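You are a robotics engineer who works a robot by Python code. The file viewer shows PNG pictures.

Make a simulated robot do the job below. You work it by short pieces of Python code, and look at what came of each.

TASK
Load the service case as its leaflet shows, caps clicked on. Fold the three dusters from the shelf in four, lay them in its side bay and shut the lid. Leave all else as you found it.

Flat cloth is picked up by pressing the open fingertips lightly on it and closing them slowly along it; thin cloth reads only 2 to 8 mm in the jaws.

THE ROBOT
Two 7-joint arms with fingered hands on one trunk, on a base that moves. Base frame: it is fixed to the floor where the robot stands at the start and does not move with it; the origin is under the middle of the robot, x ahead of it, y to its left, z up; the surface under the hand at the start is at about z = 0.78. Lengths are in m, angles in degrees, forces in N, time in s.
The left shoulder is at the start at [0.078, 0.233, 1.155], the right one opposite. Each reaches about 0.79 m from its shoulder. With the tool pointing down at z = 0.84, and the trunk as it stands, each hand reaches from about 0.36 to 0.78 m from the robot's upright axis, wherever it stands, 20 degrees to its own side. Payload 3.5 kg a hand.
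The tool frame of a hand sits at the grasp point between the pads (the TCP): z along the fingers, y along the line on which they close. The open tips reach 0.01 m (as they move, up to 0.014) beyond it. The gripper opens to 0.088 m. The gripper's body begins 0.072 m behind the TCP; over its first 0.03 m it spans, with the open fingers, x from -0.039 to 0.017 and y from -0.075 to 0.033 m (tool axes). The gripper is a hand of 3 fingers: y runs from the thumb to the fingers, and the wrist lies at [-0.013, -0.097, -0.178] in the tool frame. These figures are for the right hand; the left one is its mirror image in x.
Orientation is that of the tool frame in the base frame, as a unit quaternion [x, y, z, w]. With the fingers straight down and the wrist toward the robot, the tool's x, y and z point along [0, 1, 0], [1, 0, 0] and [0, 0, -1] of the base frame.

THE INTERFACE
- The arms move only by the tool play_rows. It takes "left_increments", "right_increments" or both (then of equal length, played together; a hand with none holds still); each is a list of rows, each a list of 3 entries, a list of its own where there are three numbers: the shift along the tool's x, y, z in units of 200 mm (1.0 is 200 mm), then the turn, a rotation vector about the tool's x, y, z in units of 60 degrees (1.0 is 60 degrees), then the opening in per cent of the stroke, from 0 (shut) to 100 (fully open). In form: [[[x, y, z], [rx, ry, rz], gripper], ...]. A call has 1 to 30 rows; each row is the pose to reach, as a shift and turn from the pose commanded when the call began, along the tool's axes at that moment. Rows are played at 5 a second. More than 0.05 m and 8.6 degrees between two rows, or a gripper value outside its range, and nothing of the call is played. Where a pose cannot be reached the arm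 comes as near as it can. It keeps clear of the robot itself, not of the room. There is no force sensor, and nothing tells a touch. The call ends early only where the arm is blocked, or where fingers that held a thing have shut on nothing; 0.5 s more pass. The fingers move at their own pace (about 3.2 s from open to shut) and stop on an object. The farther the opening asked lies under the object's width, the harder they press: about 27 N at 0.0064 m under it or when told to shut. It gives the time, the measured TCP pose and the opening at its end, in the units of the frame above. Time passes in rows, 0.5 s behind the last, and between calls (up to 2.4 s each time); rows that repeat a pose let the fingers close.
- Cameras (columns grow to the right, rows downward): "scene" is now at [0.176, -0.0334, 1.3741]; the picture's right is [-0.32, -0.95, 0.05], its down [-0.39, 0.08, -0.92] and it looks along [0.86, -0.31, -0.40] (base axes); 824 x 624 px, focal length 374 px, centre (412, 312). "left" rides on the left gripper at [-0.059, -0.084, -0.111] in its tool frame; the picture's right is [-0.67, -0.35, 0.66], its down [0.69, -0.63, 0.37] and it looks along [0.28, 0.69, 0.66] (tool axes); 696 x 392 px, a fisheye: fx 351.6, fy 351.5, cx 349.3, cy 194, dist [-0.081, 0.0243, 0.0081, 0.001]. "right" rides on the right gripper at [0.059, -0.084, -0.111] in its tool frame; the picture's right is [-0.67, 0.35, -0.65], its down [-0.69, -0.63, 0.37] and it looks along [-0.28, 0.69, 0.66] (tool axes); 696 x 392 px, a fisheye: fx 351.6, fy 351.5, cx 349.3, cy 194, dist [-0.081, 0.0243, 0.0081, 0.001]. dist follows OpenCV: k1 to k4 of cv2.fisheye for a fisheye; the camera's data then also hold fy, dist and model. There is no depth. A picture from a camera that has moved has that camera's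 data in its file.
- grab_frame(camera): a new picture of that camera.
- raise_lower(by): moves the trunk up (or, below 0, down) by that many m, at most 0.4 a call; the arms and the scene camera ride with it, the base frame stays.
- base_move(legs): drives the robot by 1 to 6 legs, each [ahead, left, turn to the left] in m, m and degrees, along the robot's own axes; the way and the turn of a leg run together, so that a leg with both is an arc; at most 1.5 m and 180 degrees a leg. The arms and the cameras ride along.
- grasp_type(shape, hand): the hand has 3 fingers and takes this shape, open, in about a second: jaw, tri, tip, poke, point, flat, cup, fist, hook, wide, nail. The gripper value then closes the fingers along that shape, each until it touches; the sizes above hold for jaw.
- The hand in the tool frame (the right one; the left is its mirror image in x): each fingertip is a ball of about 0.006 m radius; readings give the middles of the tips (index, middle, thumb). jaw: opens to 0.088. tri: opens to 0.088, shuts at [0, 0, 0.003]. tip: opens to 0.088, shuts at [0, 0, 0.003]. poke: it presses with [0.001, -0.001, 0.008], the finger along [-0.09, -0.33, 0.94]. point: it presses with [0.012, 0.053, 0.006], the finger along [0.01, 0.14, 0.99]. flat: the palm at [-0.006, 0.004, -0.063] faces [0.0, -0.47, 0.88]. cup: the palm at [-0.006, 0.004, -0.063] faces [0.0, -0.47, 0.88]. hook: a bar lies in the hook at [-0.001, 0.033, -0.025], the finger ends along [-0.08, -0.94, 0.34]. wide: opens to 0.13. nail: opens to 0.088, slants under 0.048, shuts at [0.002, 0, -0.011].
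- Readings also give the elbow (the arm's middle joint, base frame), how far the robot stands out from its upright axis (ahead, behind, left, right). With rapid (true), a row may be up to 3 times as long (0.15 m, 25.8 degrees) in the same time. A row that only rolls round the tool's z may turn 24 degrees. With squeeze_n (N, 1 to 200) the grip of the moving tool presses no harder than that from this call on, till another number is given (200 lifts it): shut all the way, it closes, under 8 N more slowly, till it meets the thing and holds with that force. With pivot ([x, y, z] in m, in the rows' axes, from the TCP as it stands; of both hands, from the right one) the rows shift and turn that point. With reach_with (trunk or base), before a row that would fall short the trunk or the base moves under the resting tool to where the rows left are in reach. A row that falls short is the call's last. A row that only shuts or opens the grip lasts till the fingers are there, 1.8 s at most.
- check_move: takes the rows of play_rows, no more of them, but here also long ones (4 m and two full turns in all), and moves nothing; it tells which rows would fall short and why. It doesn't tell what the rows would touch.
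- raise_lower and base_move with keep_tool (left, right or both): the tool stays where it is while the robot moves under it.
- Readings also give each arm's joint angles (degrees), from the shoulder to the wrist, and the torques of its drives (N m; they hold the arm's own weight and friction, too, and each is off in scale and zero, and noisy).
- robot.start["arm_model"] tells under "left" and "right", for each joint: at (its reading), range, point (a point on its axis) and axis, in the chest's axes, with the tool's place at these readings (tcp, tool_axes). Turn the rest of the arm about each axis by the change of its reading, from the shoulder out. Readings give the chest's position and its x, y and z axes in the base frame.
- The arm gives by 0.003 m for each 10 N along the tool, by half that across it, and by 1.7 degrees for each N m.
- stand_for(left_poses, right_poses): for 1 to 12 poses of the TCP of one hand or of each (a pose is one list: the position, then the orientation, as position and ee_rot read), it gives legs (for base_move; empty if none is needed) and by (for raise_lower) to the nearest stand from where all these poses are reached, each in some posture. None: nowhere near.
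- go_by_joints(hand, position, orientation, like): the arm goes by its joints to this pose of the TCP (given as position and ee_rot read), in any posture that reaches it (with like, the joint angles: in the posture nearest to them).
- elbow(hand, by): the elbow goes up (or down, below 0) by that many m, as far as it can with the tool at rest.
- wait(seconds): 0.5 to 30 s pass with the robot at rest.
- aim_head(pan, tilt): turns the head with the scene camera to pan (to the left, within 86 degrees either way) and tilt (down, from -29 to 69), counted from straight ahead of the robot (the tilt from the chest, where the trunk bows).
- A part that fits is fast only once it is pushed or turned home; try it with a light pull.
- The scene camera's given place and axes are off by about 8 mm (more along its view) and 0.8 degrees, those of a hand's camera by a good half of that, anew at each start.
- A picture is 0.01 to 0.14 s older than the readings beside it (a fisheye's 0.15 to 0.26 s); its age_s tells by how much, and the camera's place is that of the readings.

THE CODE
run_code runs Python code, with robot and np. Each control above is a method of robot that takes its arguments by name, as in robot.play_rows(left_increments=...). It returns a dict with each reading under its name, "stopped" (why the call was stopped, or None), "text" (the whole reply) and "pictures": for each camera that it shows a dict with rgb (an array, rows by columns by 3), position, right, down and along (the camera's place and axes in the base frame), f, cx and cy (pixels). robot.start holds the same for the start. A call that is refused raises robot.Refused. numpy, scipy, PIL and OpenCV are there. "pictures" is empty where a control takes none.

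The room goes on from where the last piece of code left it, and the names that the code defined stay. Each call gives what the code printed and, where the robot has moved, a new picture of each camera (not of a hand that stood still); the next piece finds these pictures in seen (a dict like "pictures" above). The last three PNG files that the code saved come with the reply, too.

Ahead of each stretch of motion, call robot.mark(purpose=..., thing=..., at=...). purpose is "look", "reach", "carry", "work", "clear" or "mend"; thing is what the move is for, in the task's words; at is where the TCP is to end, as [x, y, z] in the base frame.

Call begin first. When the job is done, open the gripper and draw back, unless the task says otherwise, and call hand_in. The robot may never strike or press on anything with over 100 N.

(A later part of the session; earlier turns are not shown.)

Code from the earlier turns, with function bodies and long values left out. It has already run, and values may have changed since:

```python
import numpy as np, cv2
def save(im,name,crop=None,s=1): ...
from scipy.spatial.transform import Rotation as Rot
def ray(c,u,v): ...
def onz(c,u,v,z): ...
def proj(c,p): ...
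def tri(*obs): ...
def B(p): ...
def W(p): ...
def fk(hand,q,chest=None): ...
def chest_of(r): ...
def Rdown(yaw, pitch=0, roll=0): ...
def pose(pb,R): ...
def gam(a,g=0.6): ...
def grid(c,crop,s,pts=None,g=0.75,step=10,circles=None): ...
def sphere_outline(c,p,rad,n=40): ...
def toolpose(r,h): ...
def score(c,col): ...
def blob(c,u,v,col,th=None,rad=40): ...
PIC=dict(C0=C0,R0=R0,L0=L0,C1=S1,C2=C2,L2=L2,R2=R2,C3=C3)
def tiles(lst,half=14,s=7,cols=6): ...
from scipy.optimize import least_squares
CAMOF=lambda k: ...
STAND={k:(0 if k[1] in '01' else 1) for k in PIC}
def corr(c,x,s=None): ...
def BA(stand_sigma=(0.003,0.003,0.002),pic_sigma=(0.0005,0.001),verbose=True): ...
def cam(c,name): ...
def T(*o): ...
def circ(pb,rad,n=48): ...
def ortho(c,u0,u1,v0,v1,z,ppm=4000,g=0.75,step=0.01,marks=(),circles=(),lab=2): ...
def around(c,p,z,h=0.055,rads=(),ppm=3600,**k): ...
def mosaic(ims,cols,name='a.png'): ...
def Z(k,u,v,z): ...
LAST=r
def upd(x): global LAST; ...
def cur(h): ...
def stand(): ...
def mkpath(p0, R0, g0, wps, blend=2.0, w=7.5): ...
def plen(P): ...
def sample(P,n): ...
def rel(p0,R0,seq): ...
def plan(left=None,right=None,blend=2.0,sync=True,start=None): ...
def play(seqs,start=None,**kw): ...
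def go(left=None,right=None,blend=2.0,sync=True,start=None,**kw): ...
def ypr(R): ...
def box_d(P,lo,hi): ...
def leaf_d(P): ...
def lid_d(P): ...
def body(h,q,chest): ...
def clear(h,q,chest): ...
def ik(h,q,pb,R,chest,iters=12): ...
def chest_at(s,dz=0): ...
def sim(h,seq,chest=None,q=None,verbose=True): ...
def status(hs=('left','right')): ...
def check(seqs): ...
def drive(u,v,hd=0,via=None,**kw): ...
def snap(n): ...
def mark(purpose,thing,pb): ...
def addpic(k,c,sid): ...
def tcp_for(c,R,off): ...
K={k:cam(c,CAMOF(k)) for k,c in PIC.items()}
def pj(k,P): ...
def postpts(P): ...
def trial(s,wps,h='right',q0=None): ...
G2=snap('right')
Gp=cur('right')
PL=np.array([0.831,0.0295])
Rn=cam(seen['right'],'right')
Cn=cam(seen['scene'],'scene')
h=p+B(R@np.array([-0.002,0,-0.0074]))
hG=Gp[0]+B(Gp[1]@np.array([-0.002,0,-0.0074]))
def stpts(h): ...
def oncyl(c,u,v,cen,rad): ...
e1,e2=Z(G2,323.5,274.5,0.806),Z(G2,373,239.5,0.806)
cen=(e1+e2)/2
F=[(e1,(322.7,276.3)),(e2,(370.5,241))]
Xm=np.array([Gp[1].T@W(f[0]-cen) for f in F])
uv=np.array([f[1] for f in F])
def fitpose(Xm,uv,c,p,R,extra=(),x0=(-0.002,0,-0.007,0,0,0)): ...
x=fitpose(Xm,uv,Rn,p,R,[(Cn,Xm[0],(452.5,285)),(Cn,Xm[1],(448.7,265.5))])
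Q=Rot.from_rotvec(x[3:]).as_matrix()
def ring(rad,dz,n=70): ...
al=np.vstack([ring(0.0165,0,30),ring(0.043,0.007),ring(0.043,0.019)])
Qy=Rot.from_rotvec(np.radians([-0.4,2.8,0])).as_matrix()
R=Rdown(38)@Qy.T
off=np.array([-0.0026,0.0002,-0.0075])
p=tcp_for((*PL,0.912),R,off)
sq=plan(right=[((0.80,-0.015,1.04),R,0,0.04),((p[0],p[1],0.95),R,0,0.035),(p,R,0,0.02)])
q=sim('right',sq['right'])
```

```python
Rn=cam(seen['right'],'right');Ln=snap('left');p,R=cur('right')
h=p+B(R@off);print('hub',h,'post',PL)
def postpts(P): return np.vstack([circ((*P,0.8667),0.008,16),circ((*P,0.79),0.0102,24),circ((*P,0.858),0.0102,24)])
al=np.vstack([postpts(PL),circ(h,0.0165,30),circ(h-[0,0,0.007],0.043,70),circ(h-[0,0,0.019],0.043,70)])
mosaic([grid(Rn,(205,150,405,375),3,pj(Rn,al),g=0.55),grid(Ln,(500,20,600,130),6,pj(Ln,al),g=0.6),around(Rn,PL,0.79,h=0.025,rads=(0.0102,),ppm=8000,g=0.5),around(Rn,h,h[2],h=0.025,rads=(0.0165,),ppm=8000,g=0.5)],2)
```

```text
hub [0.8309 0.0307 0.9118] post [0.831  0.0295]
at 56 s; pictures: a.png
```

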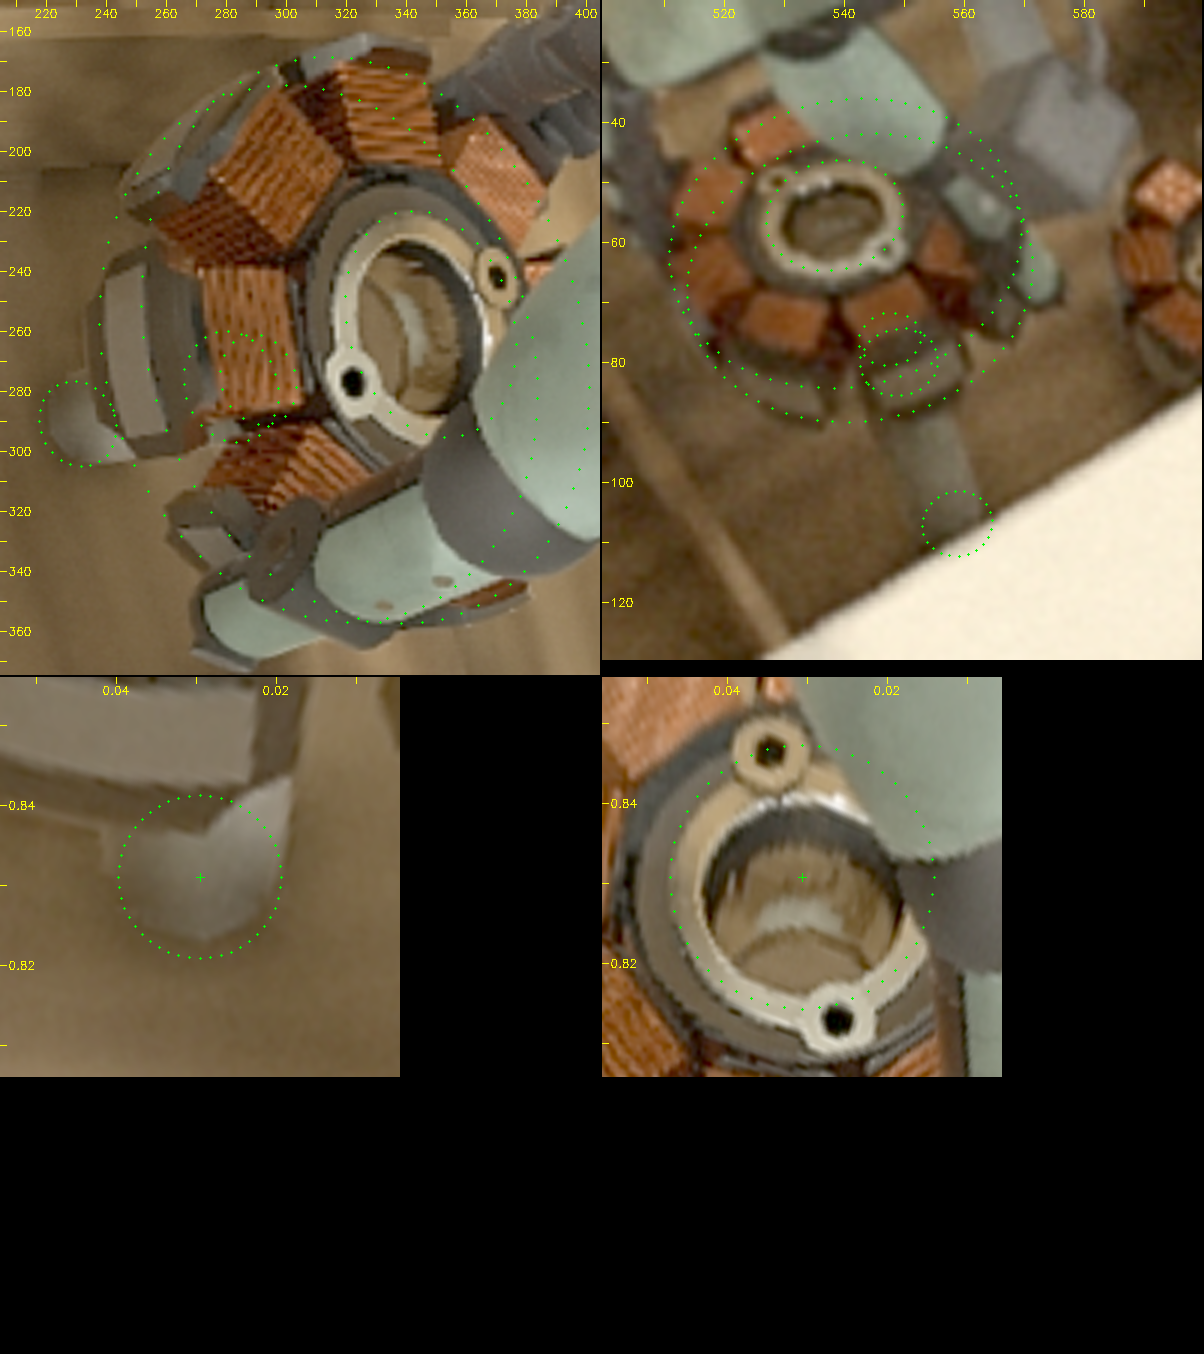

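```python
p,R=cur('right');t=p+[0.0018,-0.0007,0]
go(right=[((t[0],t[1],0.892),R,0,0.01),((t[0],t[1],0.868),None,0,0.008),((t[0],t[1],0.822),None,0,0.014),((t[0],t[1],0.811),None,0,0.007)],blend=1.0)
status(['right']);print(LAST['right_joint torques'])
```

```text
t 58.5 stand [ 0.2144 -0.0467 17.1   ] travel [-0.214, 0.24] out [0.68, 0.25, 0.49, 0.42]
right [0.8313 0.031  0.8112] ypr [38.2 -0.4 -2.7] gap 0.0843 elbow [ 0.6581 -0.2695  1.124 ] q [88.3, 43.6, -97.3, 82.7, -137.8, 45.3, -131.8]
   tips [[0.0048, 0.0487, 0.0019], [-0.0103, 0.0482, 0.0033], [0.0005, -0.0478, 0.0011]] {'leaf': 0.046, 'lid': 0.083, 'shelf': 0.163, 'table': 0.09, 'case': -0.01}
[14.44, 3.56, 6.57, -0.13, -0.39, -0.25, 0.11]
at 59 s; pictures: scene, right
```

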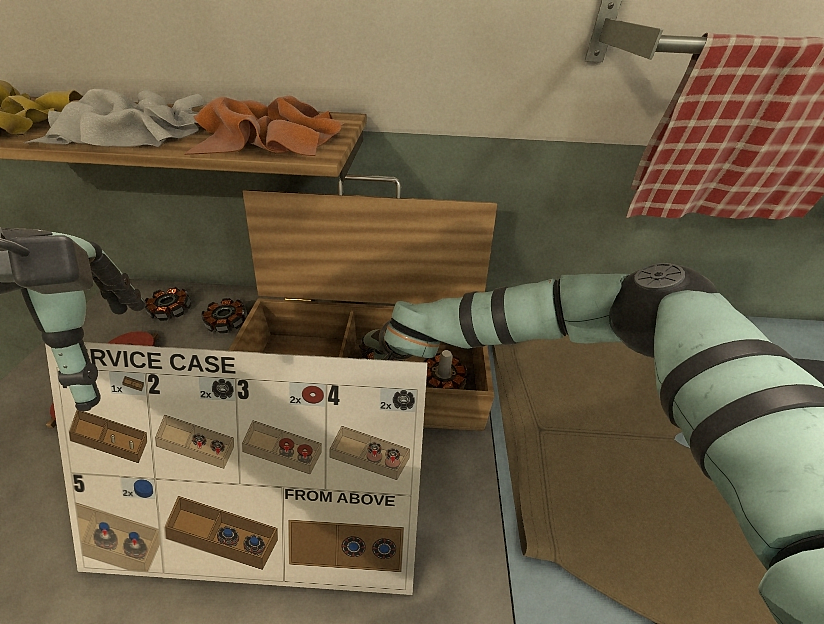

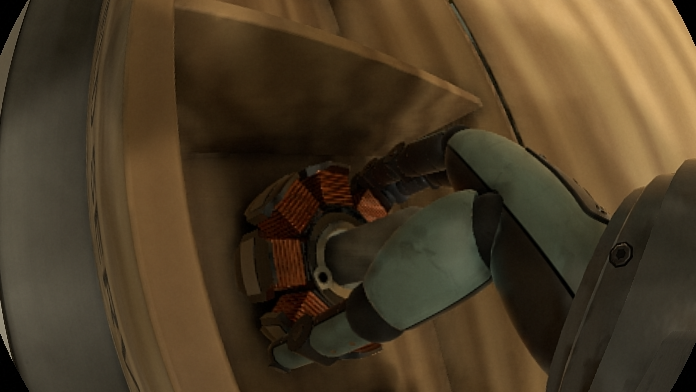

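```python
def release_and_rise(thing,g=80,yaw=20,out=(0.68,-0.09,1.12),g2=None):
    p,R=cur('right');mark('clear',thing,out);g2=g if g2 is None else g2
    go(right=[(None,None,g,0.02,0.05)],blend=0.5)
    print('gap',LAST['right_finger_gap'])
    sq=plan(right=[((p[0],p[1],0.94),None,g,0.03),((0.79,min(p[1],-0.02),1.05),Rdown(yaw+6),g2,0.045),(out,Rdown(yaw),g2,0.045)],blend=1.5)
    sim('right',sq['right']);play(sq)
release_and_rise('second stator');status(['right'])
mosaic([ortho(K[k],0.67,0.94,0.47,0.61,0.79,2800) for k in ('L2','C3','C4','L4')],4)
mosaic([grid(K['R4'],(290,95,470,250),5)],1,'b.png')
for s in [(0.15,0.72,0),(0.15,0.68,10),(0.17,0.74,10),(0.17,0.70,17),(0.2,0.76,10)]:
    for c in ((0.7486,0.5378),(0.8683,0.5355)):
        trial(s,[((c[0]-0.04,c[1],0.95),Rdown(0),0,.04),((*c,0.88),None,0,.03),((*c,0.794),None,0,.02)])
```

```text
gap 0.1036
right n 12 err 0.0001 {'leaf': 0.045, 'lid': 0.083, 'shelf': 0.091, 'table': 0.098, 'case': -0.002} q [ 128.   83.  -91.  131. -118.   86. -131.] elbow [ 0.5549 -0.4197  1.3054] ext 0.298
t 62.9 stand [ 0.2144 -0.0467 17.1   ] travel [-0.214, 0.24] out [0.51, 0.25, 0.49, 0.52]
right [ 0.6798 -0.0894  1.1197] ypr [19.9  0.1 -0.3] gap 0.1052 elbow [ 0.5543 -0.4195  1.305 ] q [128.1, 83.1, -90.4, 131.1, -119.0, 87.7, -130.9]
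   tips [[0.0053, 0.0568, -0.0037], [-0.0087, 0.0581, -0.0021], [-0.0002, -0.0574, -0.0033]] {'leaf': 0.143, 'lid': 0.325, 'shelf': 0.234, 'table': 0.323, 'case': 0.306}
stand (0.15, 0.72, 0) start [0.579  0.5424 1.1218] [ 3.  0. -0.]
right n 15 err 0.0001 {'leaf': 0.038, 'lid': 0.29, 'shelf': 0.163, 'table': 0.069, 'case': 0.207} q [  85.   51. -100.   88. -149.   53. -109.] elbow [0.4914 0.34   1.1222] ext 0.462
stand (0.15, 0.72, 0) start [0.579  0.5424 1.1218] [ 3.  0. -0.]
right n 17 err 0.0002 {'leaf': 0.042, 'lid': 0.226, 'shelf': 0.058, 'table': 0.069, 'case': 0.193} q [  83.   29.  -92.   38. -115.   41. -150.] elbow [0.5171 0.4388 1.0762] ext 0.574
stand (0.15, 0.68, 10) start [0.6033 0.5796 1.1218] [13.  0. -0.]
right n 15 err 0.0001 {'leaf': 0.022, 'lid': 0.29, 'shelf': 0.163, 'table': 0.069, 'case': 0.206} q [  85.   60. -103.   98. -156.   58.  -99.] elbow [0.5343 0.3208 1.1362] ext 0.428
stand (0.15, 0.68, 10) start [0.6033 0.5796 1.1218] [13.  0. -0.]
right n 17 err 0.0001 {'leaf': 0.009, 'lid': 0.226, 'shelf': 0.058, 'table': 0.069, 'case': 0.186} q [  83.   46.  -97.   60. -129.   44. -127.] elbow [0.5557 0.3849 1.1023] ext 0.538
stand (0.17, 0.74, 10) start [0.6233 0.6396 1.1218] [13.  0. -0.]
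right n 15 err 0.0001 {'leaf': 0.031, 'lid': 0.29, 'shelf': 0.163, 'table': 0.069, 'case': 0.207} q [  82.   70. -104.  105. -159.   53.  -98.] elbow [0.5258 0.3358 1.1475] ext 0.405
stand (0.17, 0.74, 10) start [0.6233 0.6396 1.1218] [13.  0. -0.]
right n 17 err 0.0001 {'leaf': 0.016, 'lid': 0.226, 'shelf': 0.058, 'table': 0.069, 'case': 0.191} q [  82.   56.  -99.   69. -131.   40. -123.] elbow [0.5594 0.394  1.1169] ext 0.516
stand (0.17, 0.7, 17) start [0.6321 0.6556 1.1218] [20.  0. -0.]
right n 15 err 0.0001 {'leaf': 0.018, 'lid': 0.29, 'shelf': 0.163, 'table': 0.069, 'case': 0.207} q [  83.   74. -107.  110. -164.   59.  -91.] elbow [0.5609 0.3245 1.1564] ext 0.383
stand (0.17, 0.7, 17) start [0.6321 0.6556 1.1218] [20.  0. -0.]
right n 17 err 0.0001 {'leaf': 0.002, 'lid': 0.226, 'shelf': 0.058, 'table': 0.069, 'case': 0.186} q [  81.   63. -101.   78. -138.   43. -112.] elbow [0.5866 0.3702 1.1303] ext 0.492
stand (0.2, 0.76, 10) start [0.6533 0.6596 1.1218] [13.  0. -0.]
right n 15 err 0.0031 {'leaf': 0.029, 'lid': 0.29, 'shelf': 0.159, 'table': 0.069, 'case': 0.207} q [  82.   75. -106.  112. -164.   54.  -94.] elbow [0.5383 0.3353 1.1553] ext 0.378
stand (0.2, 0.76, 10) start [0.6533 0.6596 1.1218] [13.  0. -0.]
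right n 16 err 0.0001 {'leaf': 0.011, 'lid': 0.226, 'shelf': 0.057, 'table': 0.069, 'case': 0.19} q [  81.   63. -100.   80. -138.   41. -116.] elbow [0.5749 0.3845 1.1293] ext 0.488
at 63 s; pictures: scene, right, a.png, b.png
```

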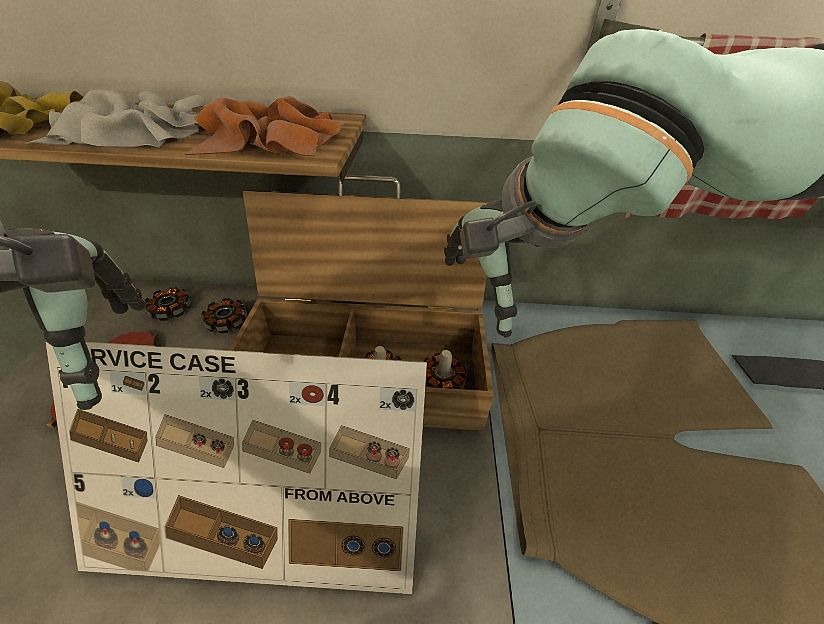

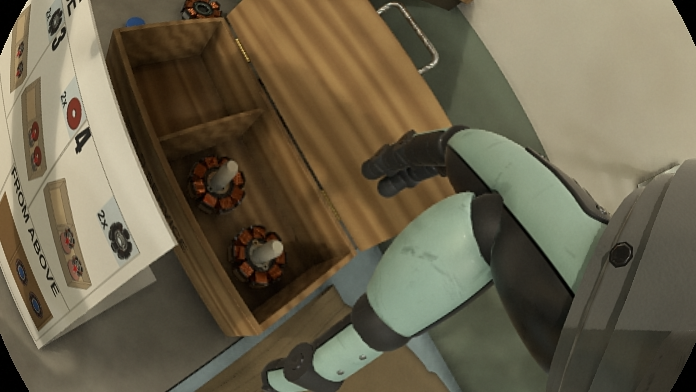

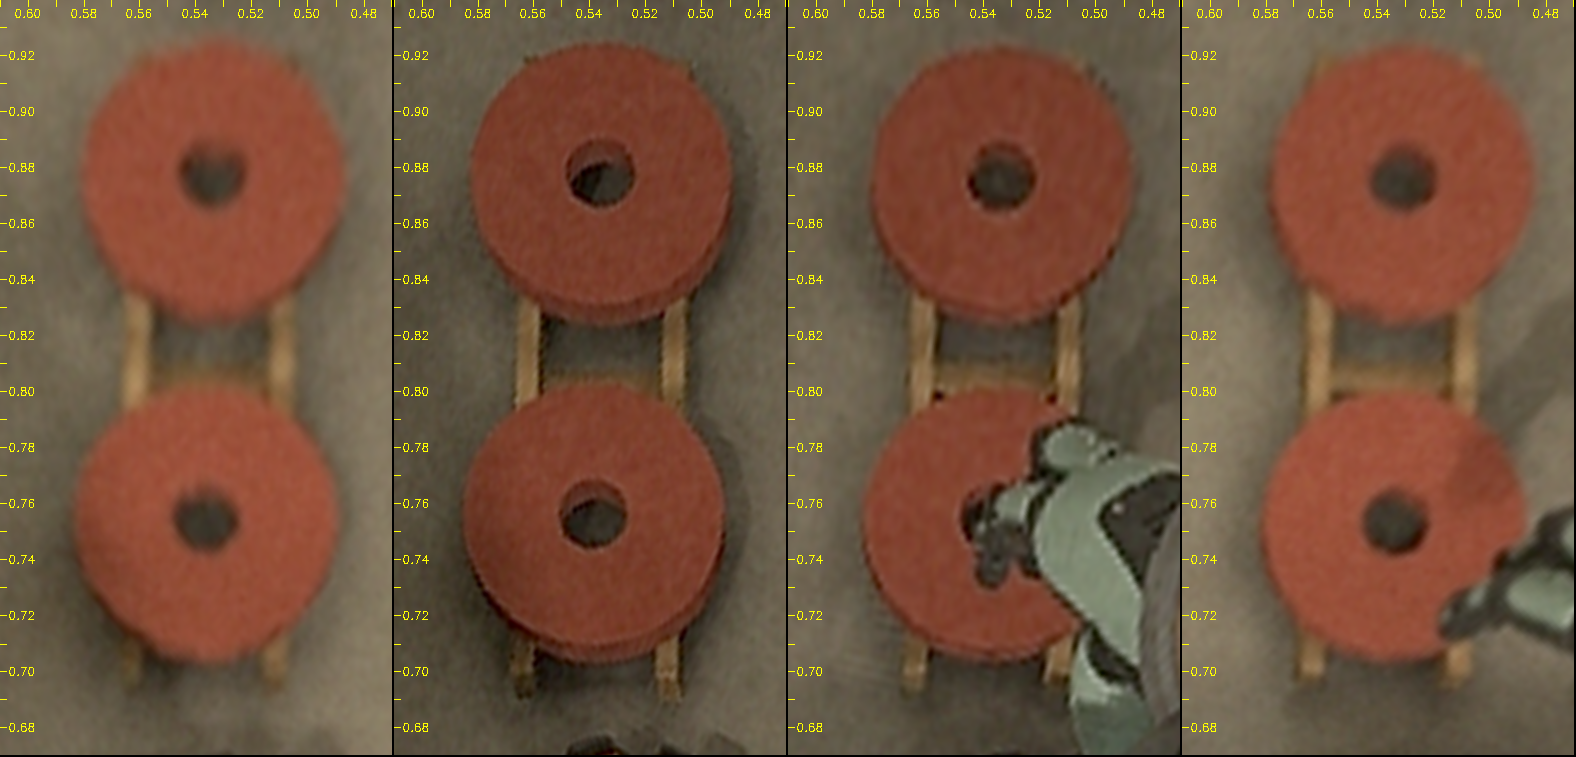

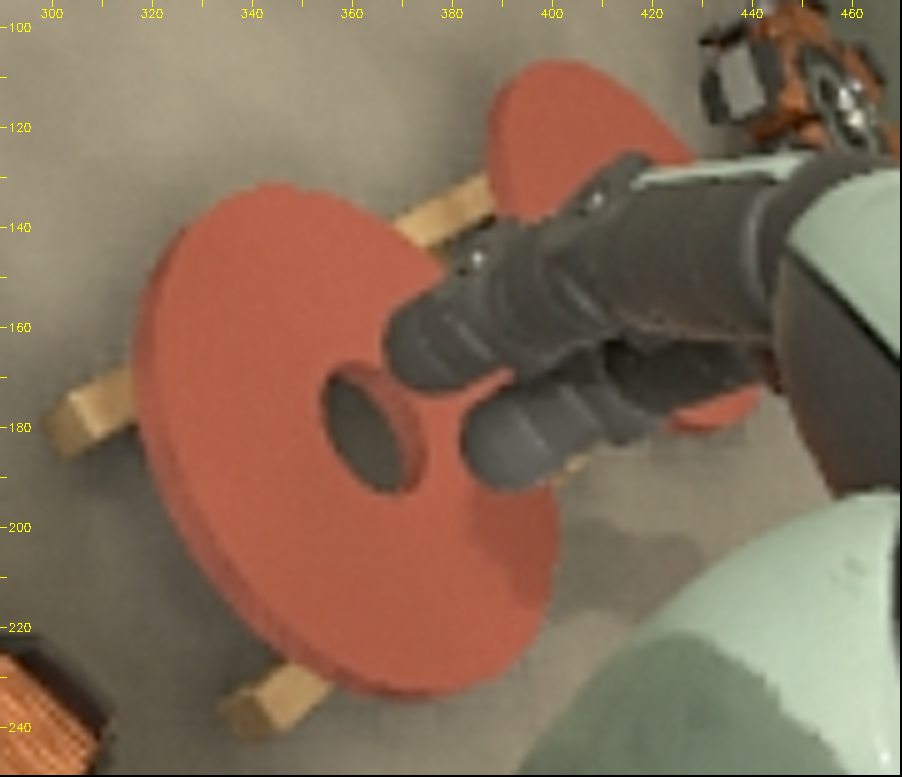

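```python
D1=(0.749,0.5374);D2=(0.8688,0.5353)
mark('reach','first red disc',(*D1,0.795))
drive(0.14,0.74,0)
R=Rdown(-1);p=tcp_for((*D1,0.83),R,(-0.002,0,0))
sq=plan(right=[((0.715,0.545,0.95),R,81,0.045),((p[0],p[1],0.87),R,81,0.035),(p,R,81,0.02)])
sim('right',sq['right']);play(sq);status(['right'])
```

```text
right n 12 err 0.0001 {'leaf': 0.058, 'lid': 0.293, 'shelf': 0.164, 'table': 0.105, 'case': 0.213} q [  88.   56.  -99.   88. -142.   51. -115.] elbow [0.4701 0.3541 1.146 ] ext 0.461
t 70.4 stand [0.1338 0.7457 0.4   ] travel [-0.214, 0.24] out [0.68, 0.25, 0.49, 0.48]
right [0.7496 0.5372 0.8294] ypr [-0.8 -0.1  0.2] gap 0.1052 elbow [0.4675 0.3468 1.144 ] q [87.6, 56.3, -97.8, 89.6, -143.2, 52.6, -116.1]
   tips [[0.0053, 0.0568, -0.0037], [-0.0087, 0.0581, -0.0021], [-0.0002, -0.0574, -0.0033]] {'leaf': 0.056, 'lid': 0.293, 'shelf': 0.19, 'table': 0.107, 'case': 0.211}
at 70 s; pictures: scene, right, left
```

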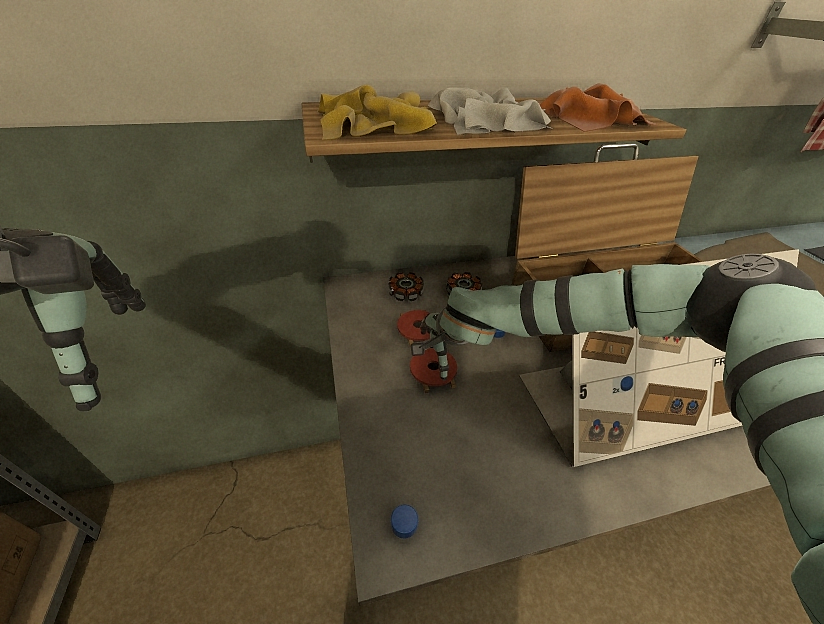

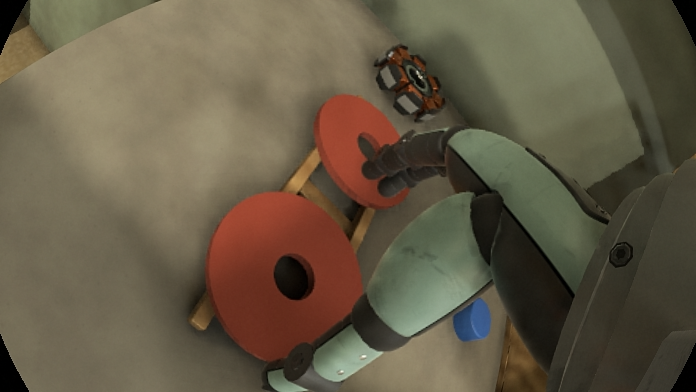

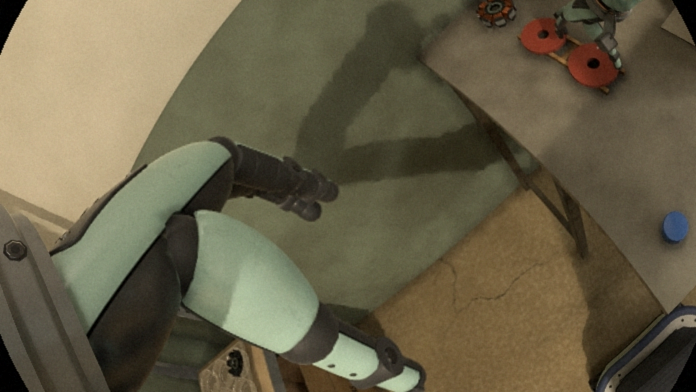

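```python
Rn=cam(seen['right'],'right');p,R=cur('right')
mosaic([around(Rn,D1,0.796,h=0.08,rads=(0.012,0.046)),grid(Rn,(230,110,450,340),3)],2)
```

```text
at 70 s; pictures: a.png
```

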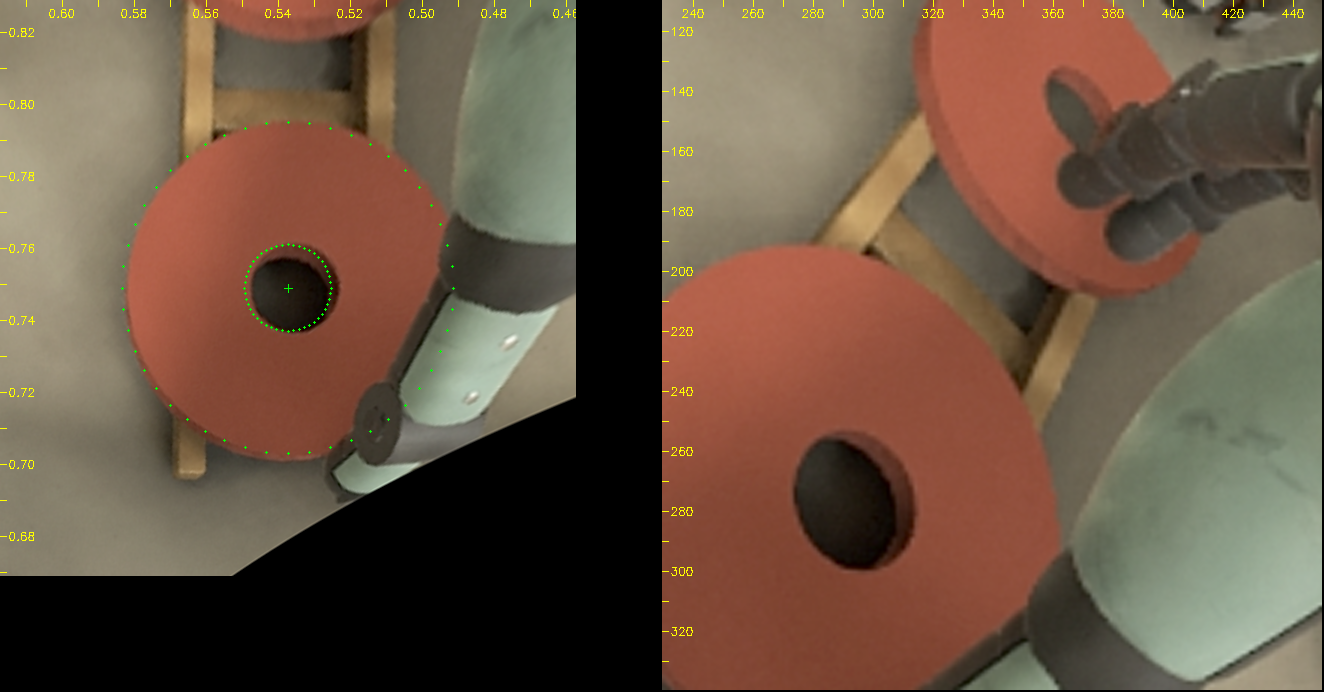

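```python
p,R=cur('right');t=np.array([0.749,0.5372,0.7945])
sq=plan(right=[(t,Rdown(-1),79,0.014)],blend=1.0);sq['right']+=[(t,Rdown(-1),79),(t,Rdown(-1),0),(t,Rdown(-1),0)]
play(sq,squeeze_n=12);status(['right'])
G2=snap('right');Gp=cur('right')
mark('carry','first red disc',(0.828,-0.087,0.82))
p,R=cur('right')
go(right=[(p+[0,0,0.05],None,0,0.02)],blend=1.0);status(['right'])
save(G2,'a.png',(200,130,450,392),3)
```

```text
t 73.1 stand [0.1338 0.7457 0.4   ] travel [-0.214, 0.24] out [0.68, 0.25, 0.49, 0.47]
right [0.7497 0.538  0.7958] ypr [-1.3  0.  -0.3] gap 0.0838 elbow [0.4717 0.3552 1.122 ] q [84.1, 53.1, -98.0, 86.0, -147.0, 51.2, -113.0]
   tips [[0.0046, 0.048, 0.0027], [-0.0084, 0.0484, 0.0031], [-0.0012, -0.0497, 0.0017]] {'leaf': 0.051, 'lid': 0.292, 'shelf': 0.211, 'table': 0.074, 'case': 0.209}
STOPPED: stopped in row 4 (right hand): the held thing left the tool; the commanded pose is now the measured one
t 74.2 stand [0.1338 0.7457 0.4   ] travel [-0.214, 0.24] out [0.67, 0.25, 0.49, 0.48]
right [0.7495 0.537  0.8408] ypr [-1.3  0.1 -0.4] gap 0.0638 elbow [0.4676 0.3458 1.151 ] q [89.1, 56.9, -97.9, 90.8, -143.1, 54.4, -116.4]
   tips [[0.0055, 0.0396, 0.0028], [-0.0093, 0.0343, 0.0031], [-0.0006, -0.0393, 0.0026]] {'leaf': 0.061, 'lid': 0.296, 'shelf': 0.183, 'table': 0.119, 'case': 0.215}
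at 74 s; pictures: scene, right, a.png
```

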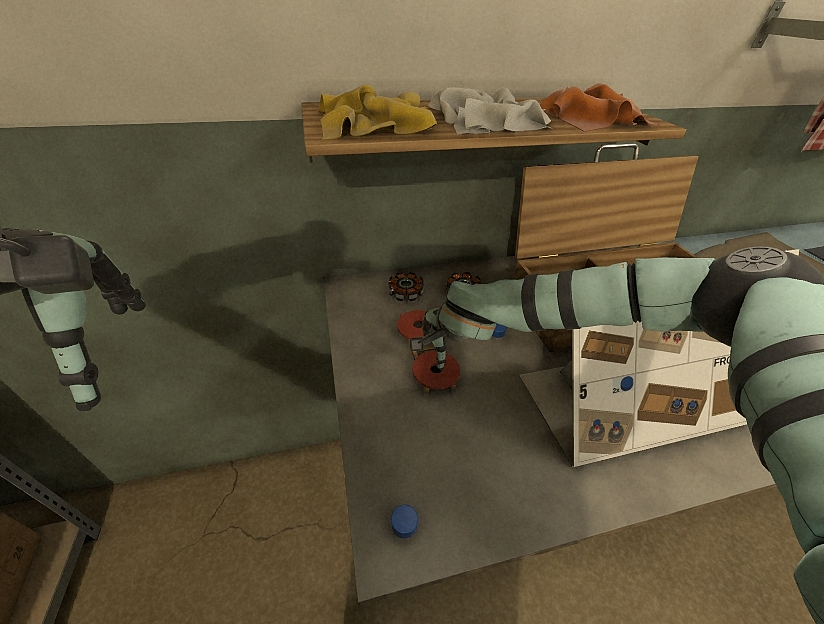

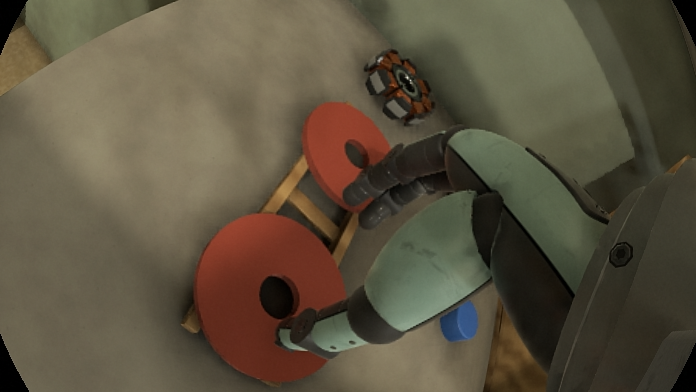

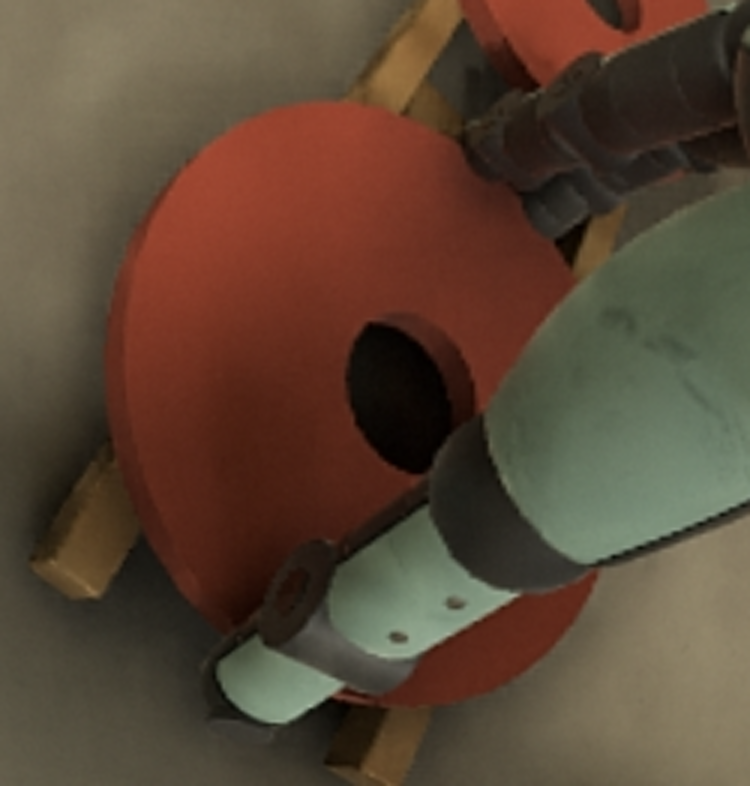

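```python
Rn=cam(seen['right'],'right');Cn=cam(seen['scene'],'scene')
tips=[[0.0046, 0.048, 0.0027], [-0.0084, 0.0484, 0.0031], [-0.0012, -0.0497, 0.0017]]
o=np.vstack([sphere_outline(G2,W(Gp[0])+Gp[1]@np.array(t),0.006,24) for t in tips]+[pj(G2,circ((0.7495,0.5355,z),rr,n)) for z,rr,n in ((0.796,0.046,90),(0.791,0.046,90),(0.796,0.012,30),(0.791,0.012,30))])
mosaic([grid(G2,(220,140,430,385),4,o,g=0.55),around(Rn,D1,0.796,h=0.075,rads=(0.012,0.046),ppm=4500)],2)
mosaic([around(Rn,D2,0.796,h=0.06,rads=(0.012,0.046),ppm=4500),around(Cn,D1,0.796,h=0.06,rads=(0.012,0.046),ppm=4500)],2,'b.png')
```

```text
at 74 s; pictures: a.png, b.png
```

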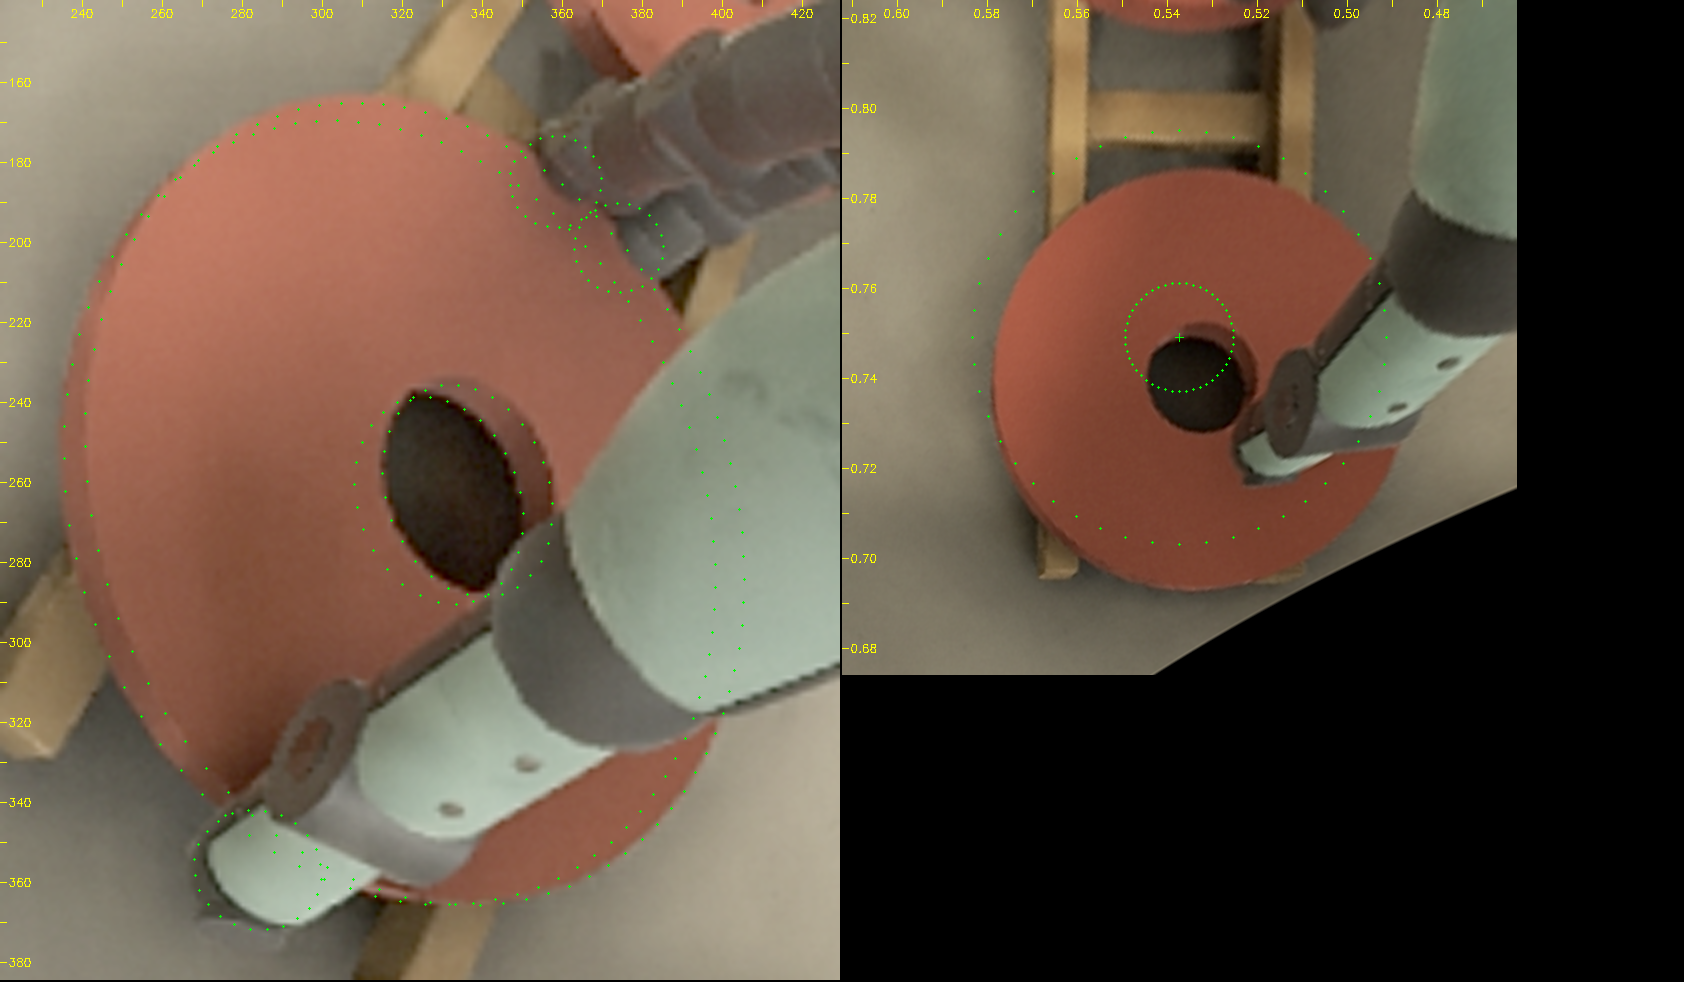

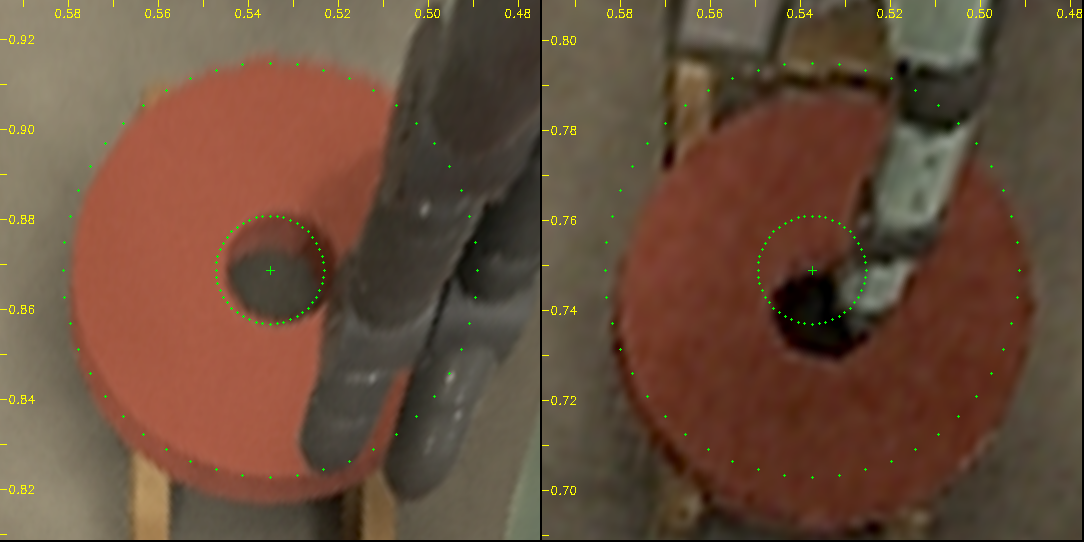

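```python
D1=(0.7402,0.5320)
mark('mend','first red disc',(*D1,0.79))
R=Rdown(-1);t=tcp_for((D1[0]-0.0005,D1[1],0.7893),R,(-0.0015,0,0))
p,_=cur('right')
sq={'right':[(p,R,78),(p,R,78)]+plan(right=[((t[0],t[1],0.825),R,78,0.014),(t,R,78,0.012)],blend=1.0)['right']}
sq['right']=[(a,b,78) for a,b,c in sq['right']]
play(sq);status(['right'])
Rn=snap('right')
mosaic([around(Rn,D1,0.796,h=0.075,rads=(0.012,0.046),ppm=4500)],1)
```

```text
t 76.7 stand [0.1338 0.7457 0.4   ] travel [-0.214, 0.24] out [0.67, 0.25, 0.49, 0.48]
right [0.7402 0.5335 0.7888] ypr [-1.   0.2  0. ] gap 0.101 elbow [0.4674 0.3478 1.119 ] q [82.8, 54.5, -97.9, 88.3, -149.6, 50.8, -111.1]
   tips [[0.005, 0.0558, -0.0005], [-0.0091, 0.057, -0.0002], [0.0005, -0.057, -0.0028]] {'leaf': 0.047, 'lid': 0.294, 'shelf': 0.223, 'table': 0.067, 'case': 0.205}
at 77 s; pictures: scene, right, a.png
```

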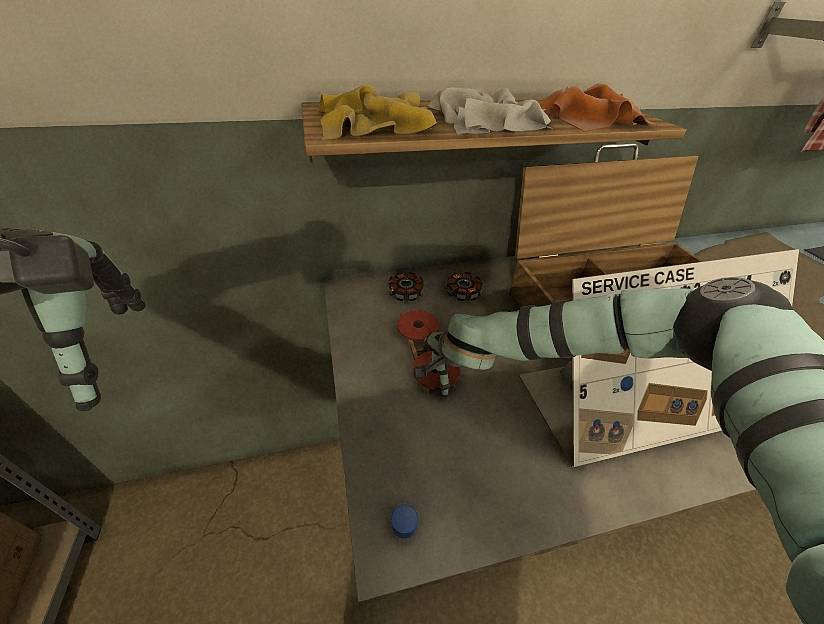

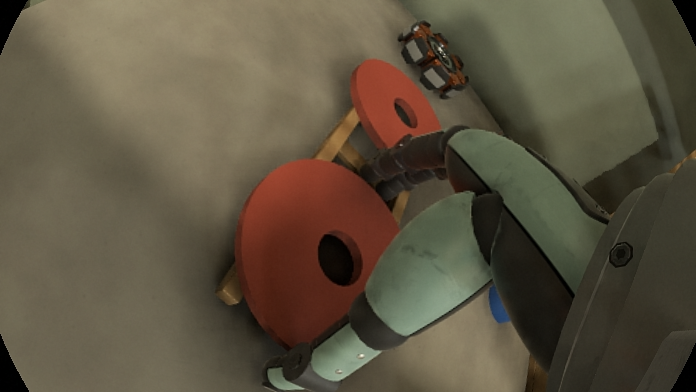

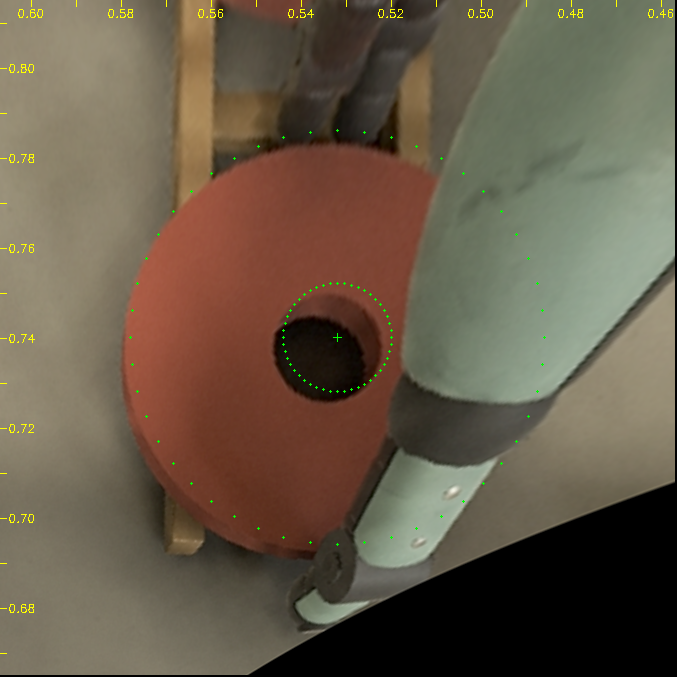

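```python
p,R=cur('right')
play({'right':[(p,R,0),(p,R,0)]},squeeze_n=5);status(['right'])
```

```text
t 78.1 stand [0.1338 0.7457 0.4   ] travel [-0.214, 0.24] out [0.67, 0.25, 0.49, 0.48]
right [0.7401 0.5338 0.7899] ypr [-1.   0.2  0. ] gap 0.088 elbow [0.4674 0.3478 1.119 ] q [82.9, 54.5, -97.9, 88.3, -149.4, 50.9, -111.2]
   tips [[0.0041, 0.051, 0.0019], [-0.0092, 0.0472, 0.0041], [0.0008, -0.0517, 0.0004]] {'leaf': 0.048, 'lid': 0.295, 'shelf': 0.223, 'table': 0.068, 'case': 0.205}
at 78 s; pictures: scene, right
```

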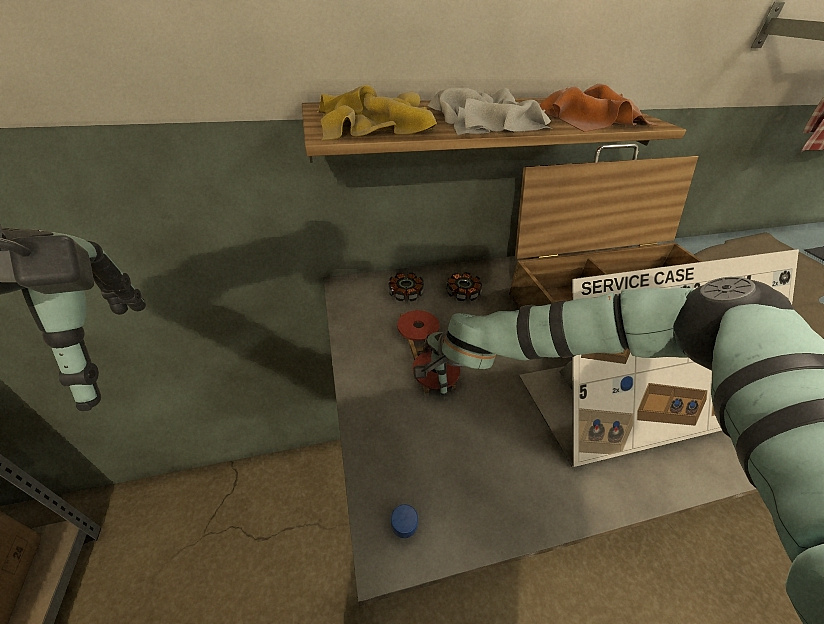

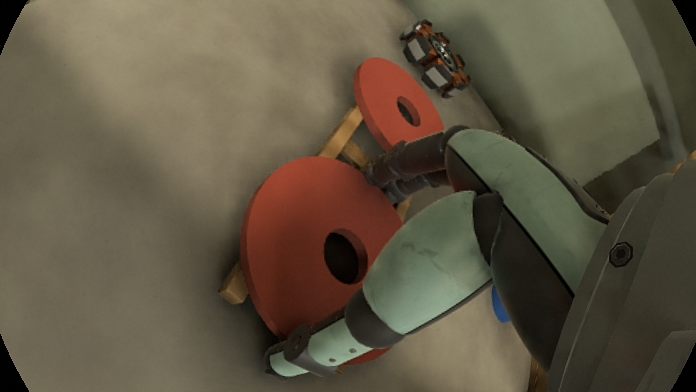

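```python
G2=cam(seen['right'],'right');Gp=cur('right')
mark('carry','first red disc',(0.828,-0.087,0.82))
p,R=cur('right')
go(right=[(p+[0,0,0.016],None,0,0.008),(p+[0,0,0.04],None,0,0.015)],blend=1.0);status(['right'])
```

```text
t 79.4 stand [0.1338 0.7457 0.4   ] travel [-0.214, 0.24] out [0.67, 0.25, 0.49, 0.48]
right [0.7398 0.5335 0.8292] ypr [-1.   0.2  0. ] gap 0.0878 elbow [0.4631 0.3394 1.145 ] q [87.3, 57.9, -97.9, 92.6, -145.7, 53.6, -114.3]
   tips [[0.0041, 0.051, 0.0019], [-0.0092, 0.0472, 0.0041], [0.0008, -0.0517, 0.0004]] {'leaf': 0.057, 'lid': 0.297, 'shelf': 0.198, 'table': 0.107, 'case': 0.209}
at 79 s; pictures: scene, right
```

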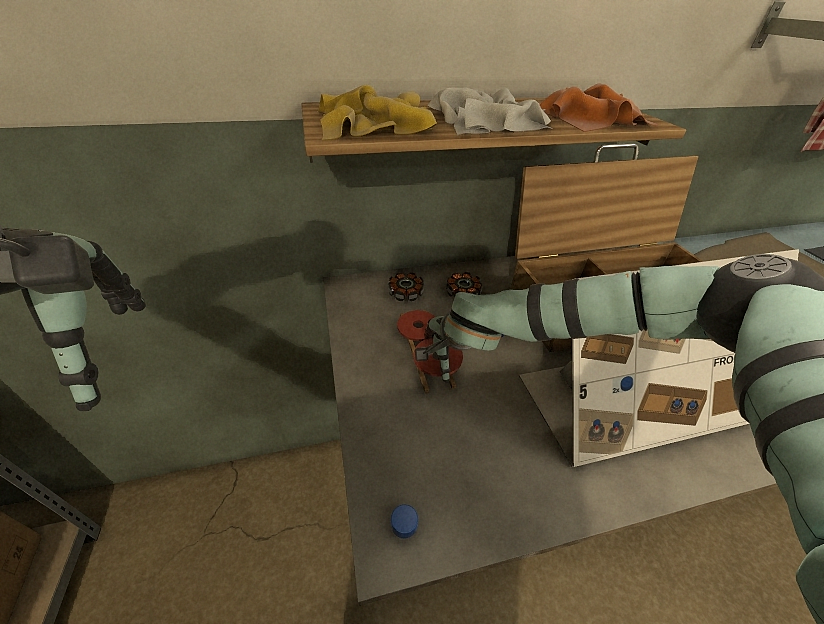

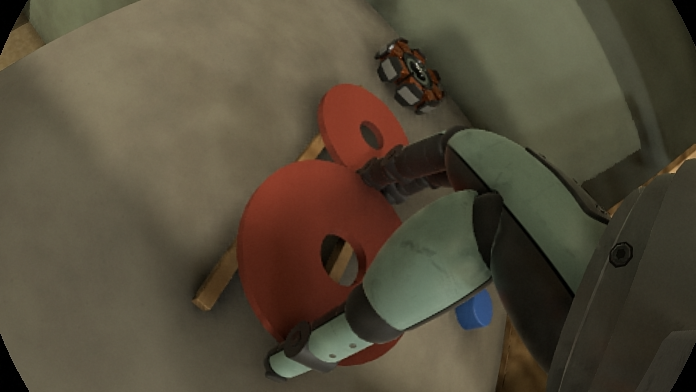

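```python
def fitdisc(c,p,R,x0=(-0.002,0,-0.005,0,0),show=None):
    # fit top-face outline and bore to red-mask edges
    sc=cv2.GaussianBlur(score(c,'red'),(0,0),0.8);return sc
H1=cam(seen['right'],'right')
p,R=cur('right')
sq=plan(right=[(p+[-0.02,0,0.06],None,0,0.025),((0.58,0.56,1.12),Rdown(3),0,0.04)],blend=3)
sim('right',sq['right']);play(sq);status(['right'])
H2=snap('right')
mosaic([grid(c,(220,140,430,385),2,g=0.55) for c in (G2,H1,H2)],3)
```

```text
right n 13 err 0.0002 {'leaf': 0.058, 'lid': 0.296, 'shelf': 0.187, 'table': 0.109, 'case': 0.209} q [ 125.   84.  -89.  129. -119.   87. -134.] elbow [0.3547 0.2856 1.2974] ext 0.307
t 82.6 stand [0.1338 0.7457 0.4   ] travel [-0.214, 0.24] out [0.51, 0.25, 0.49, 0.53]
right [0.5801 0.5599 1.1205] ypr [ 2.7 -0.   0.2] gap 0.0871 elbow [0.3537 0.2842 1.295 ] q [124.0, 84.2, -87.0, 129.0, -119.7, 88.4, -134.0]
   tips [[0.0041, 0.051, 0.0019], [-0.0092, 0.0472, 0.0041], [0.0001, -0.0528, -0.0002]] {'leaf': 0.226, 'lid': 0.505, 'shelf': 0.262, 'table': 0.365, 'case': 0.428}
at 83 s; pictures: scene, right, a.png
```

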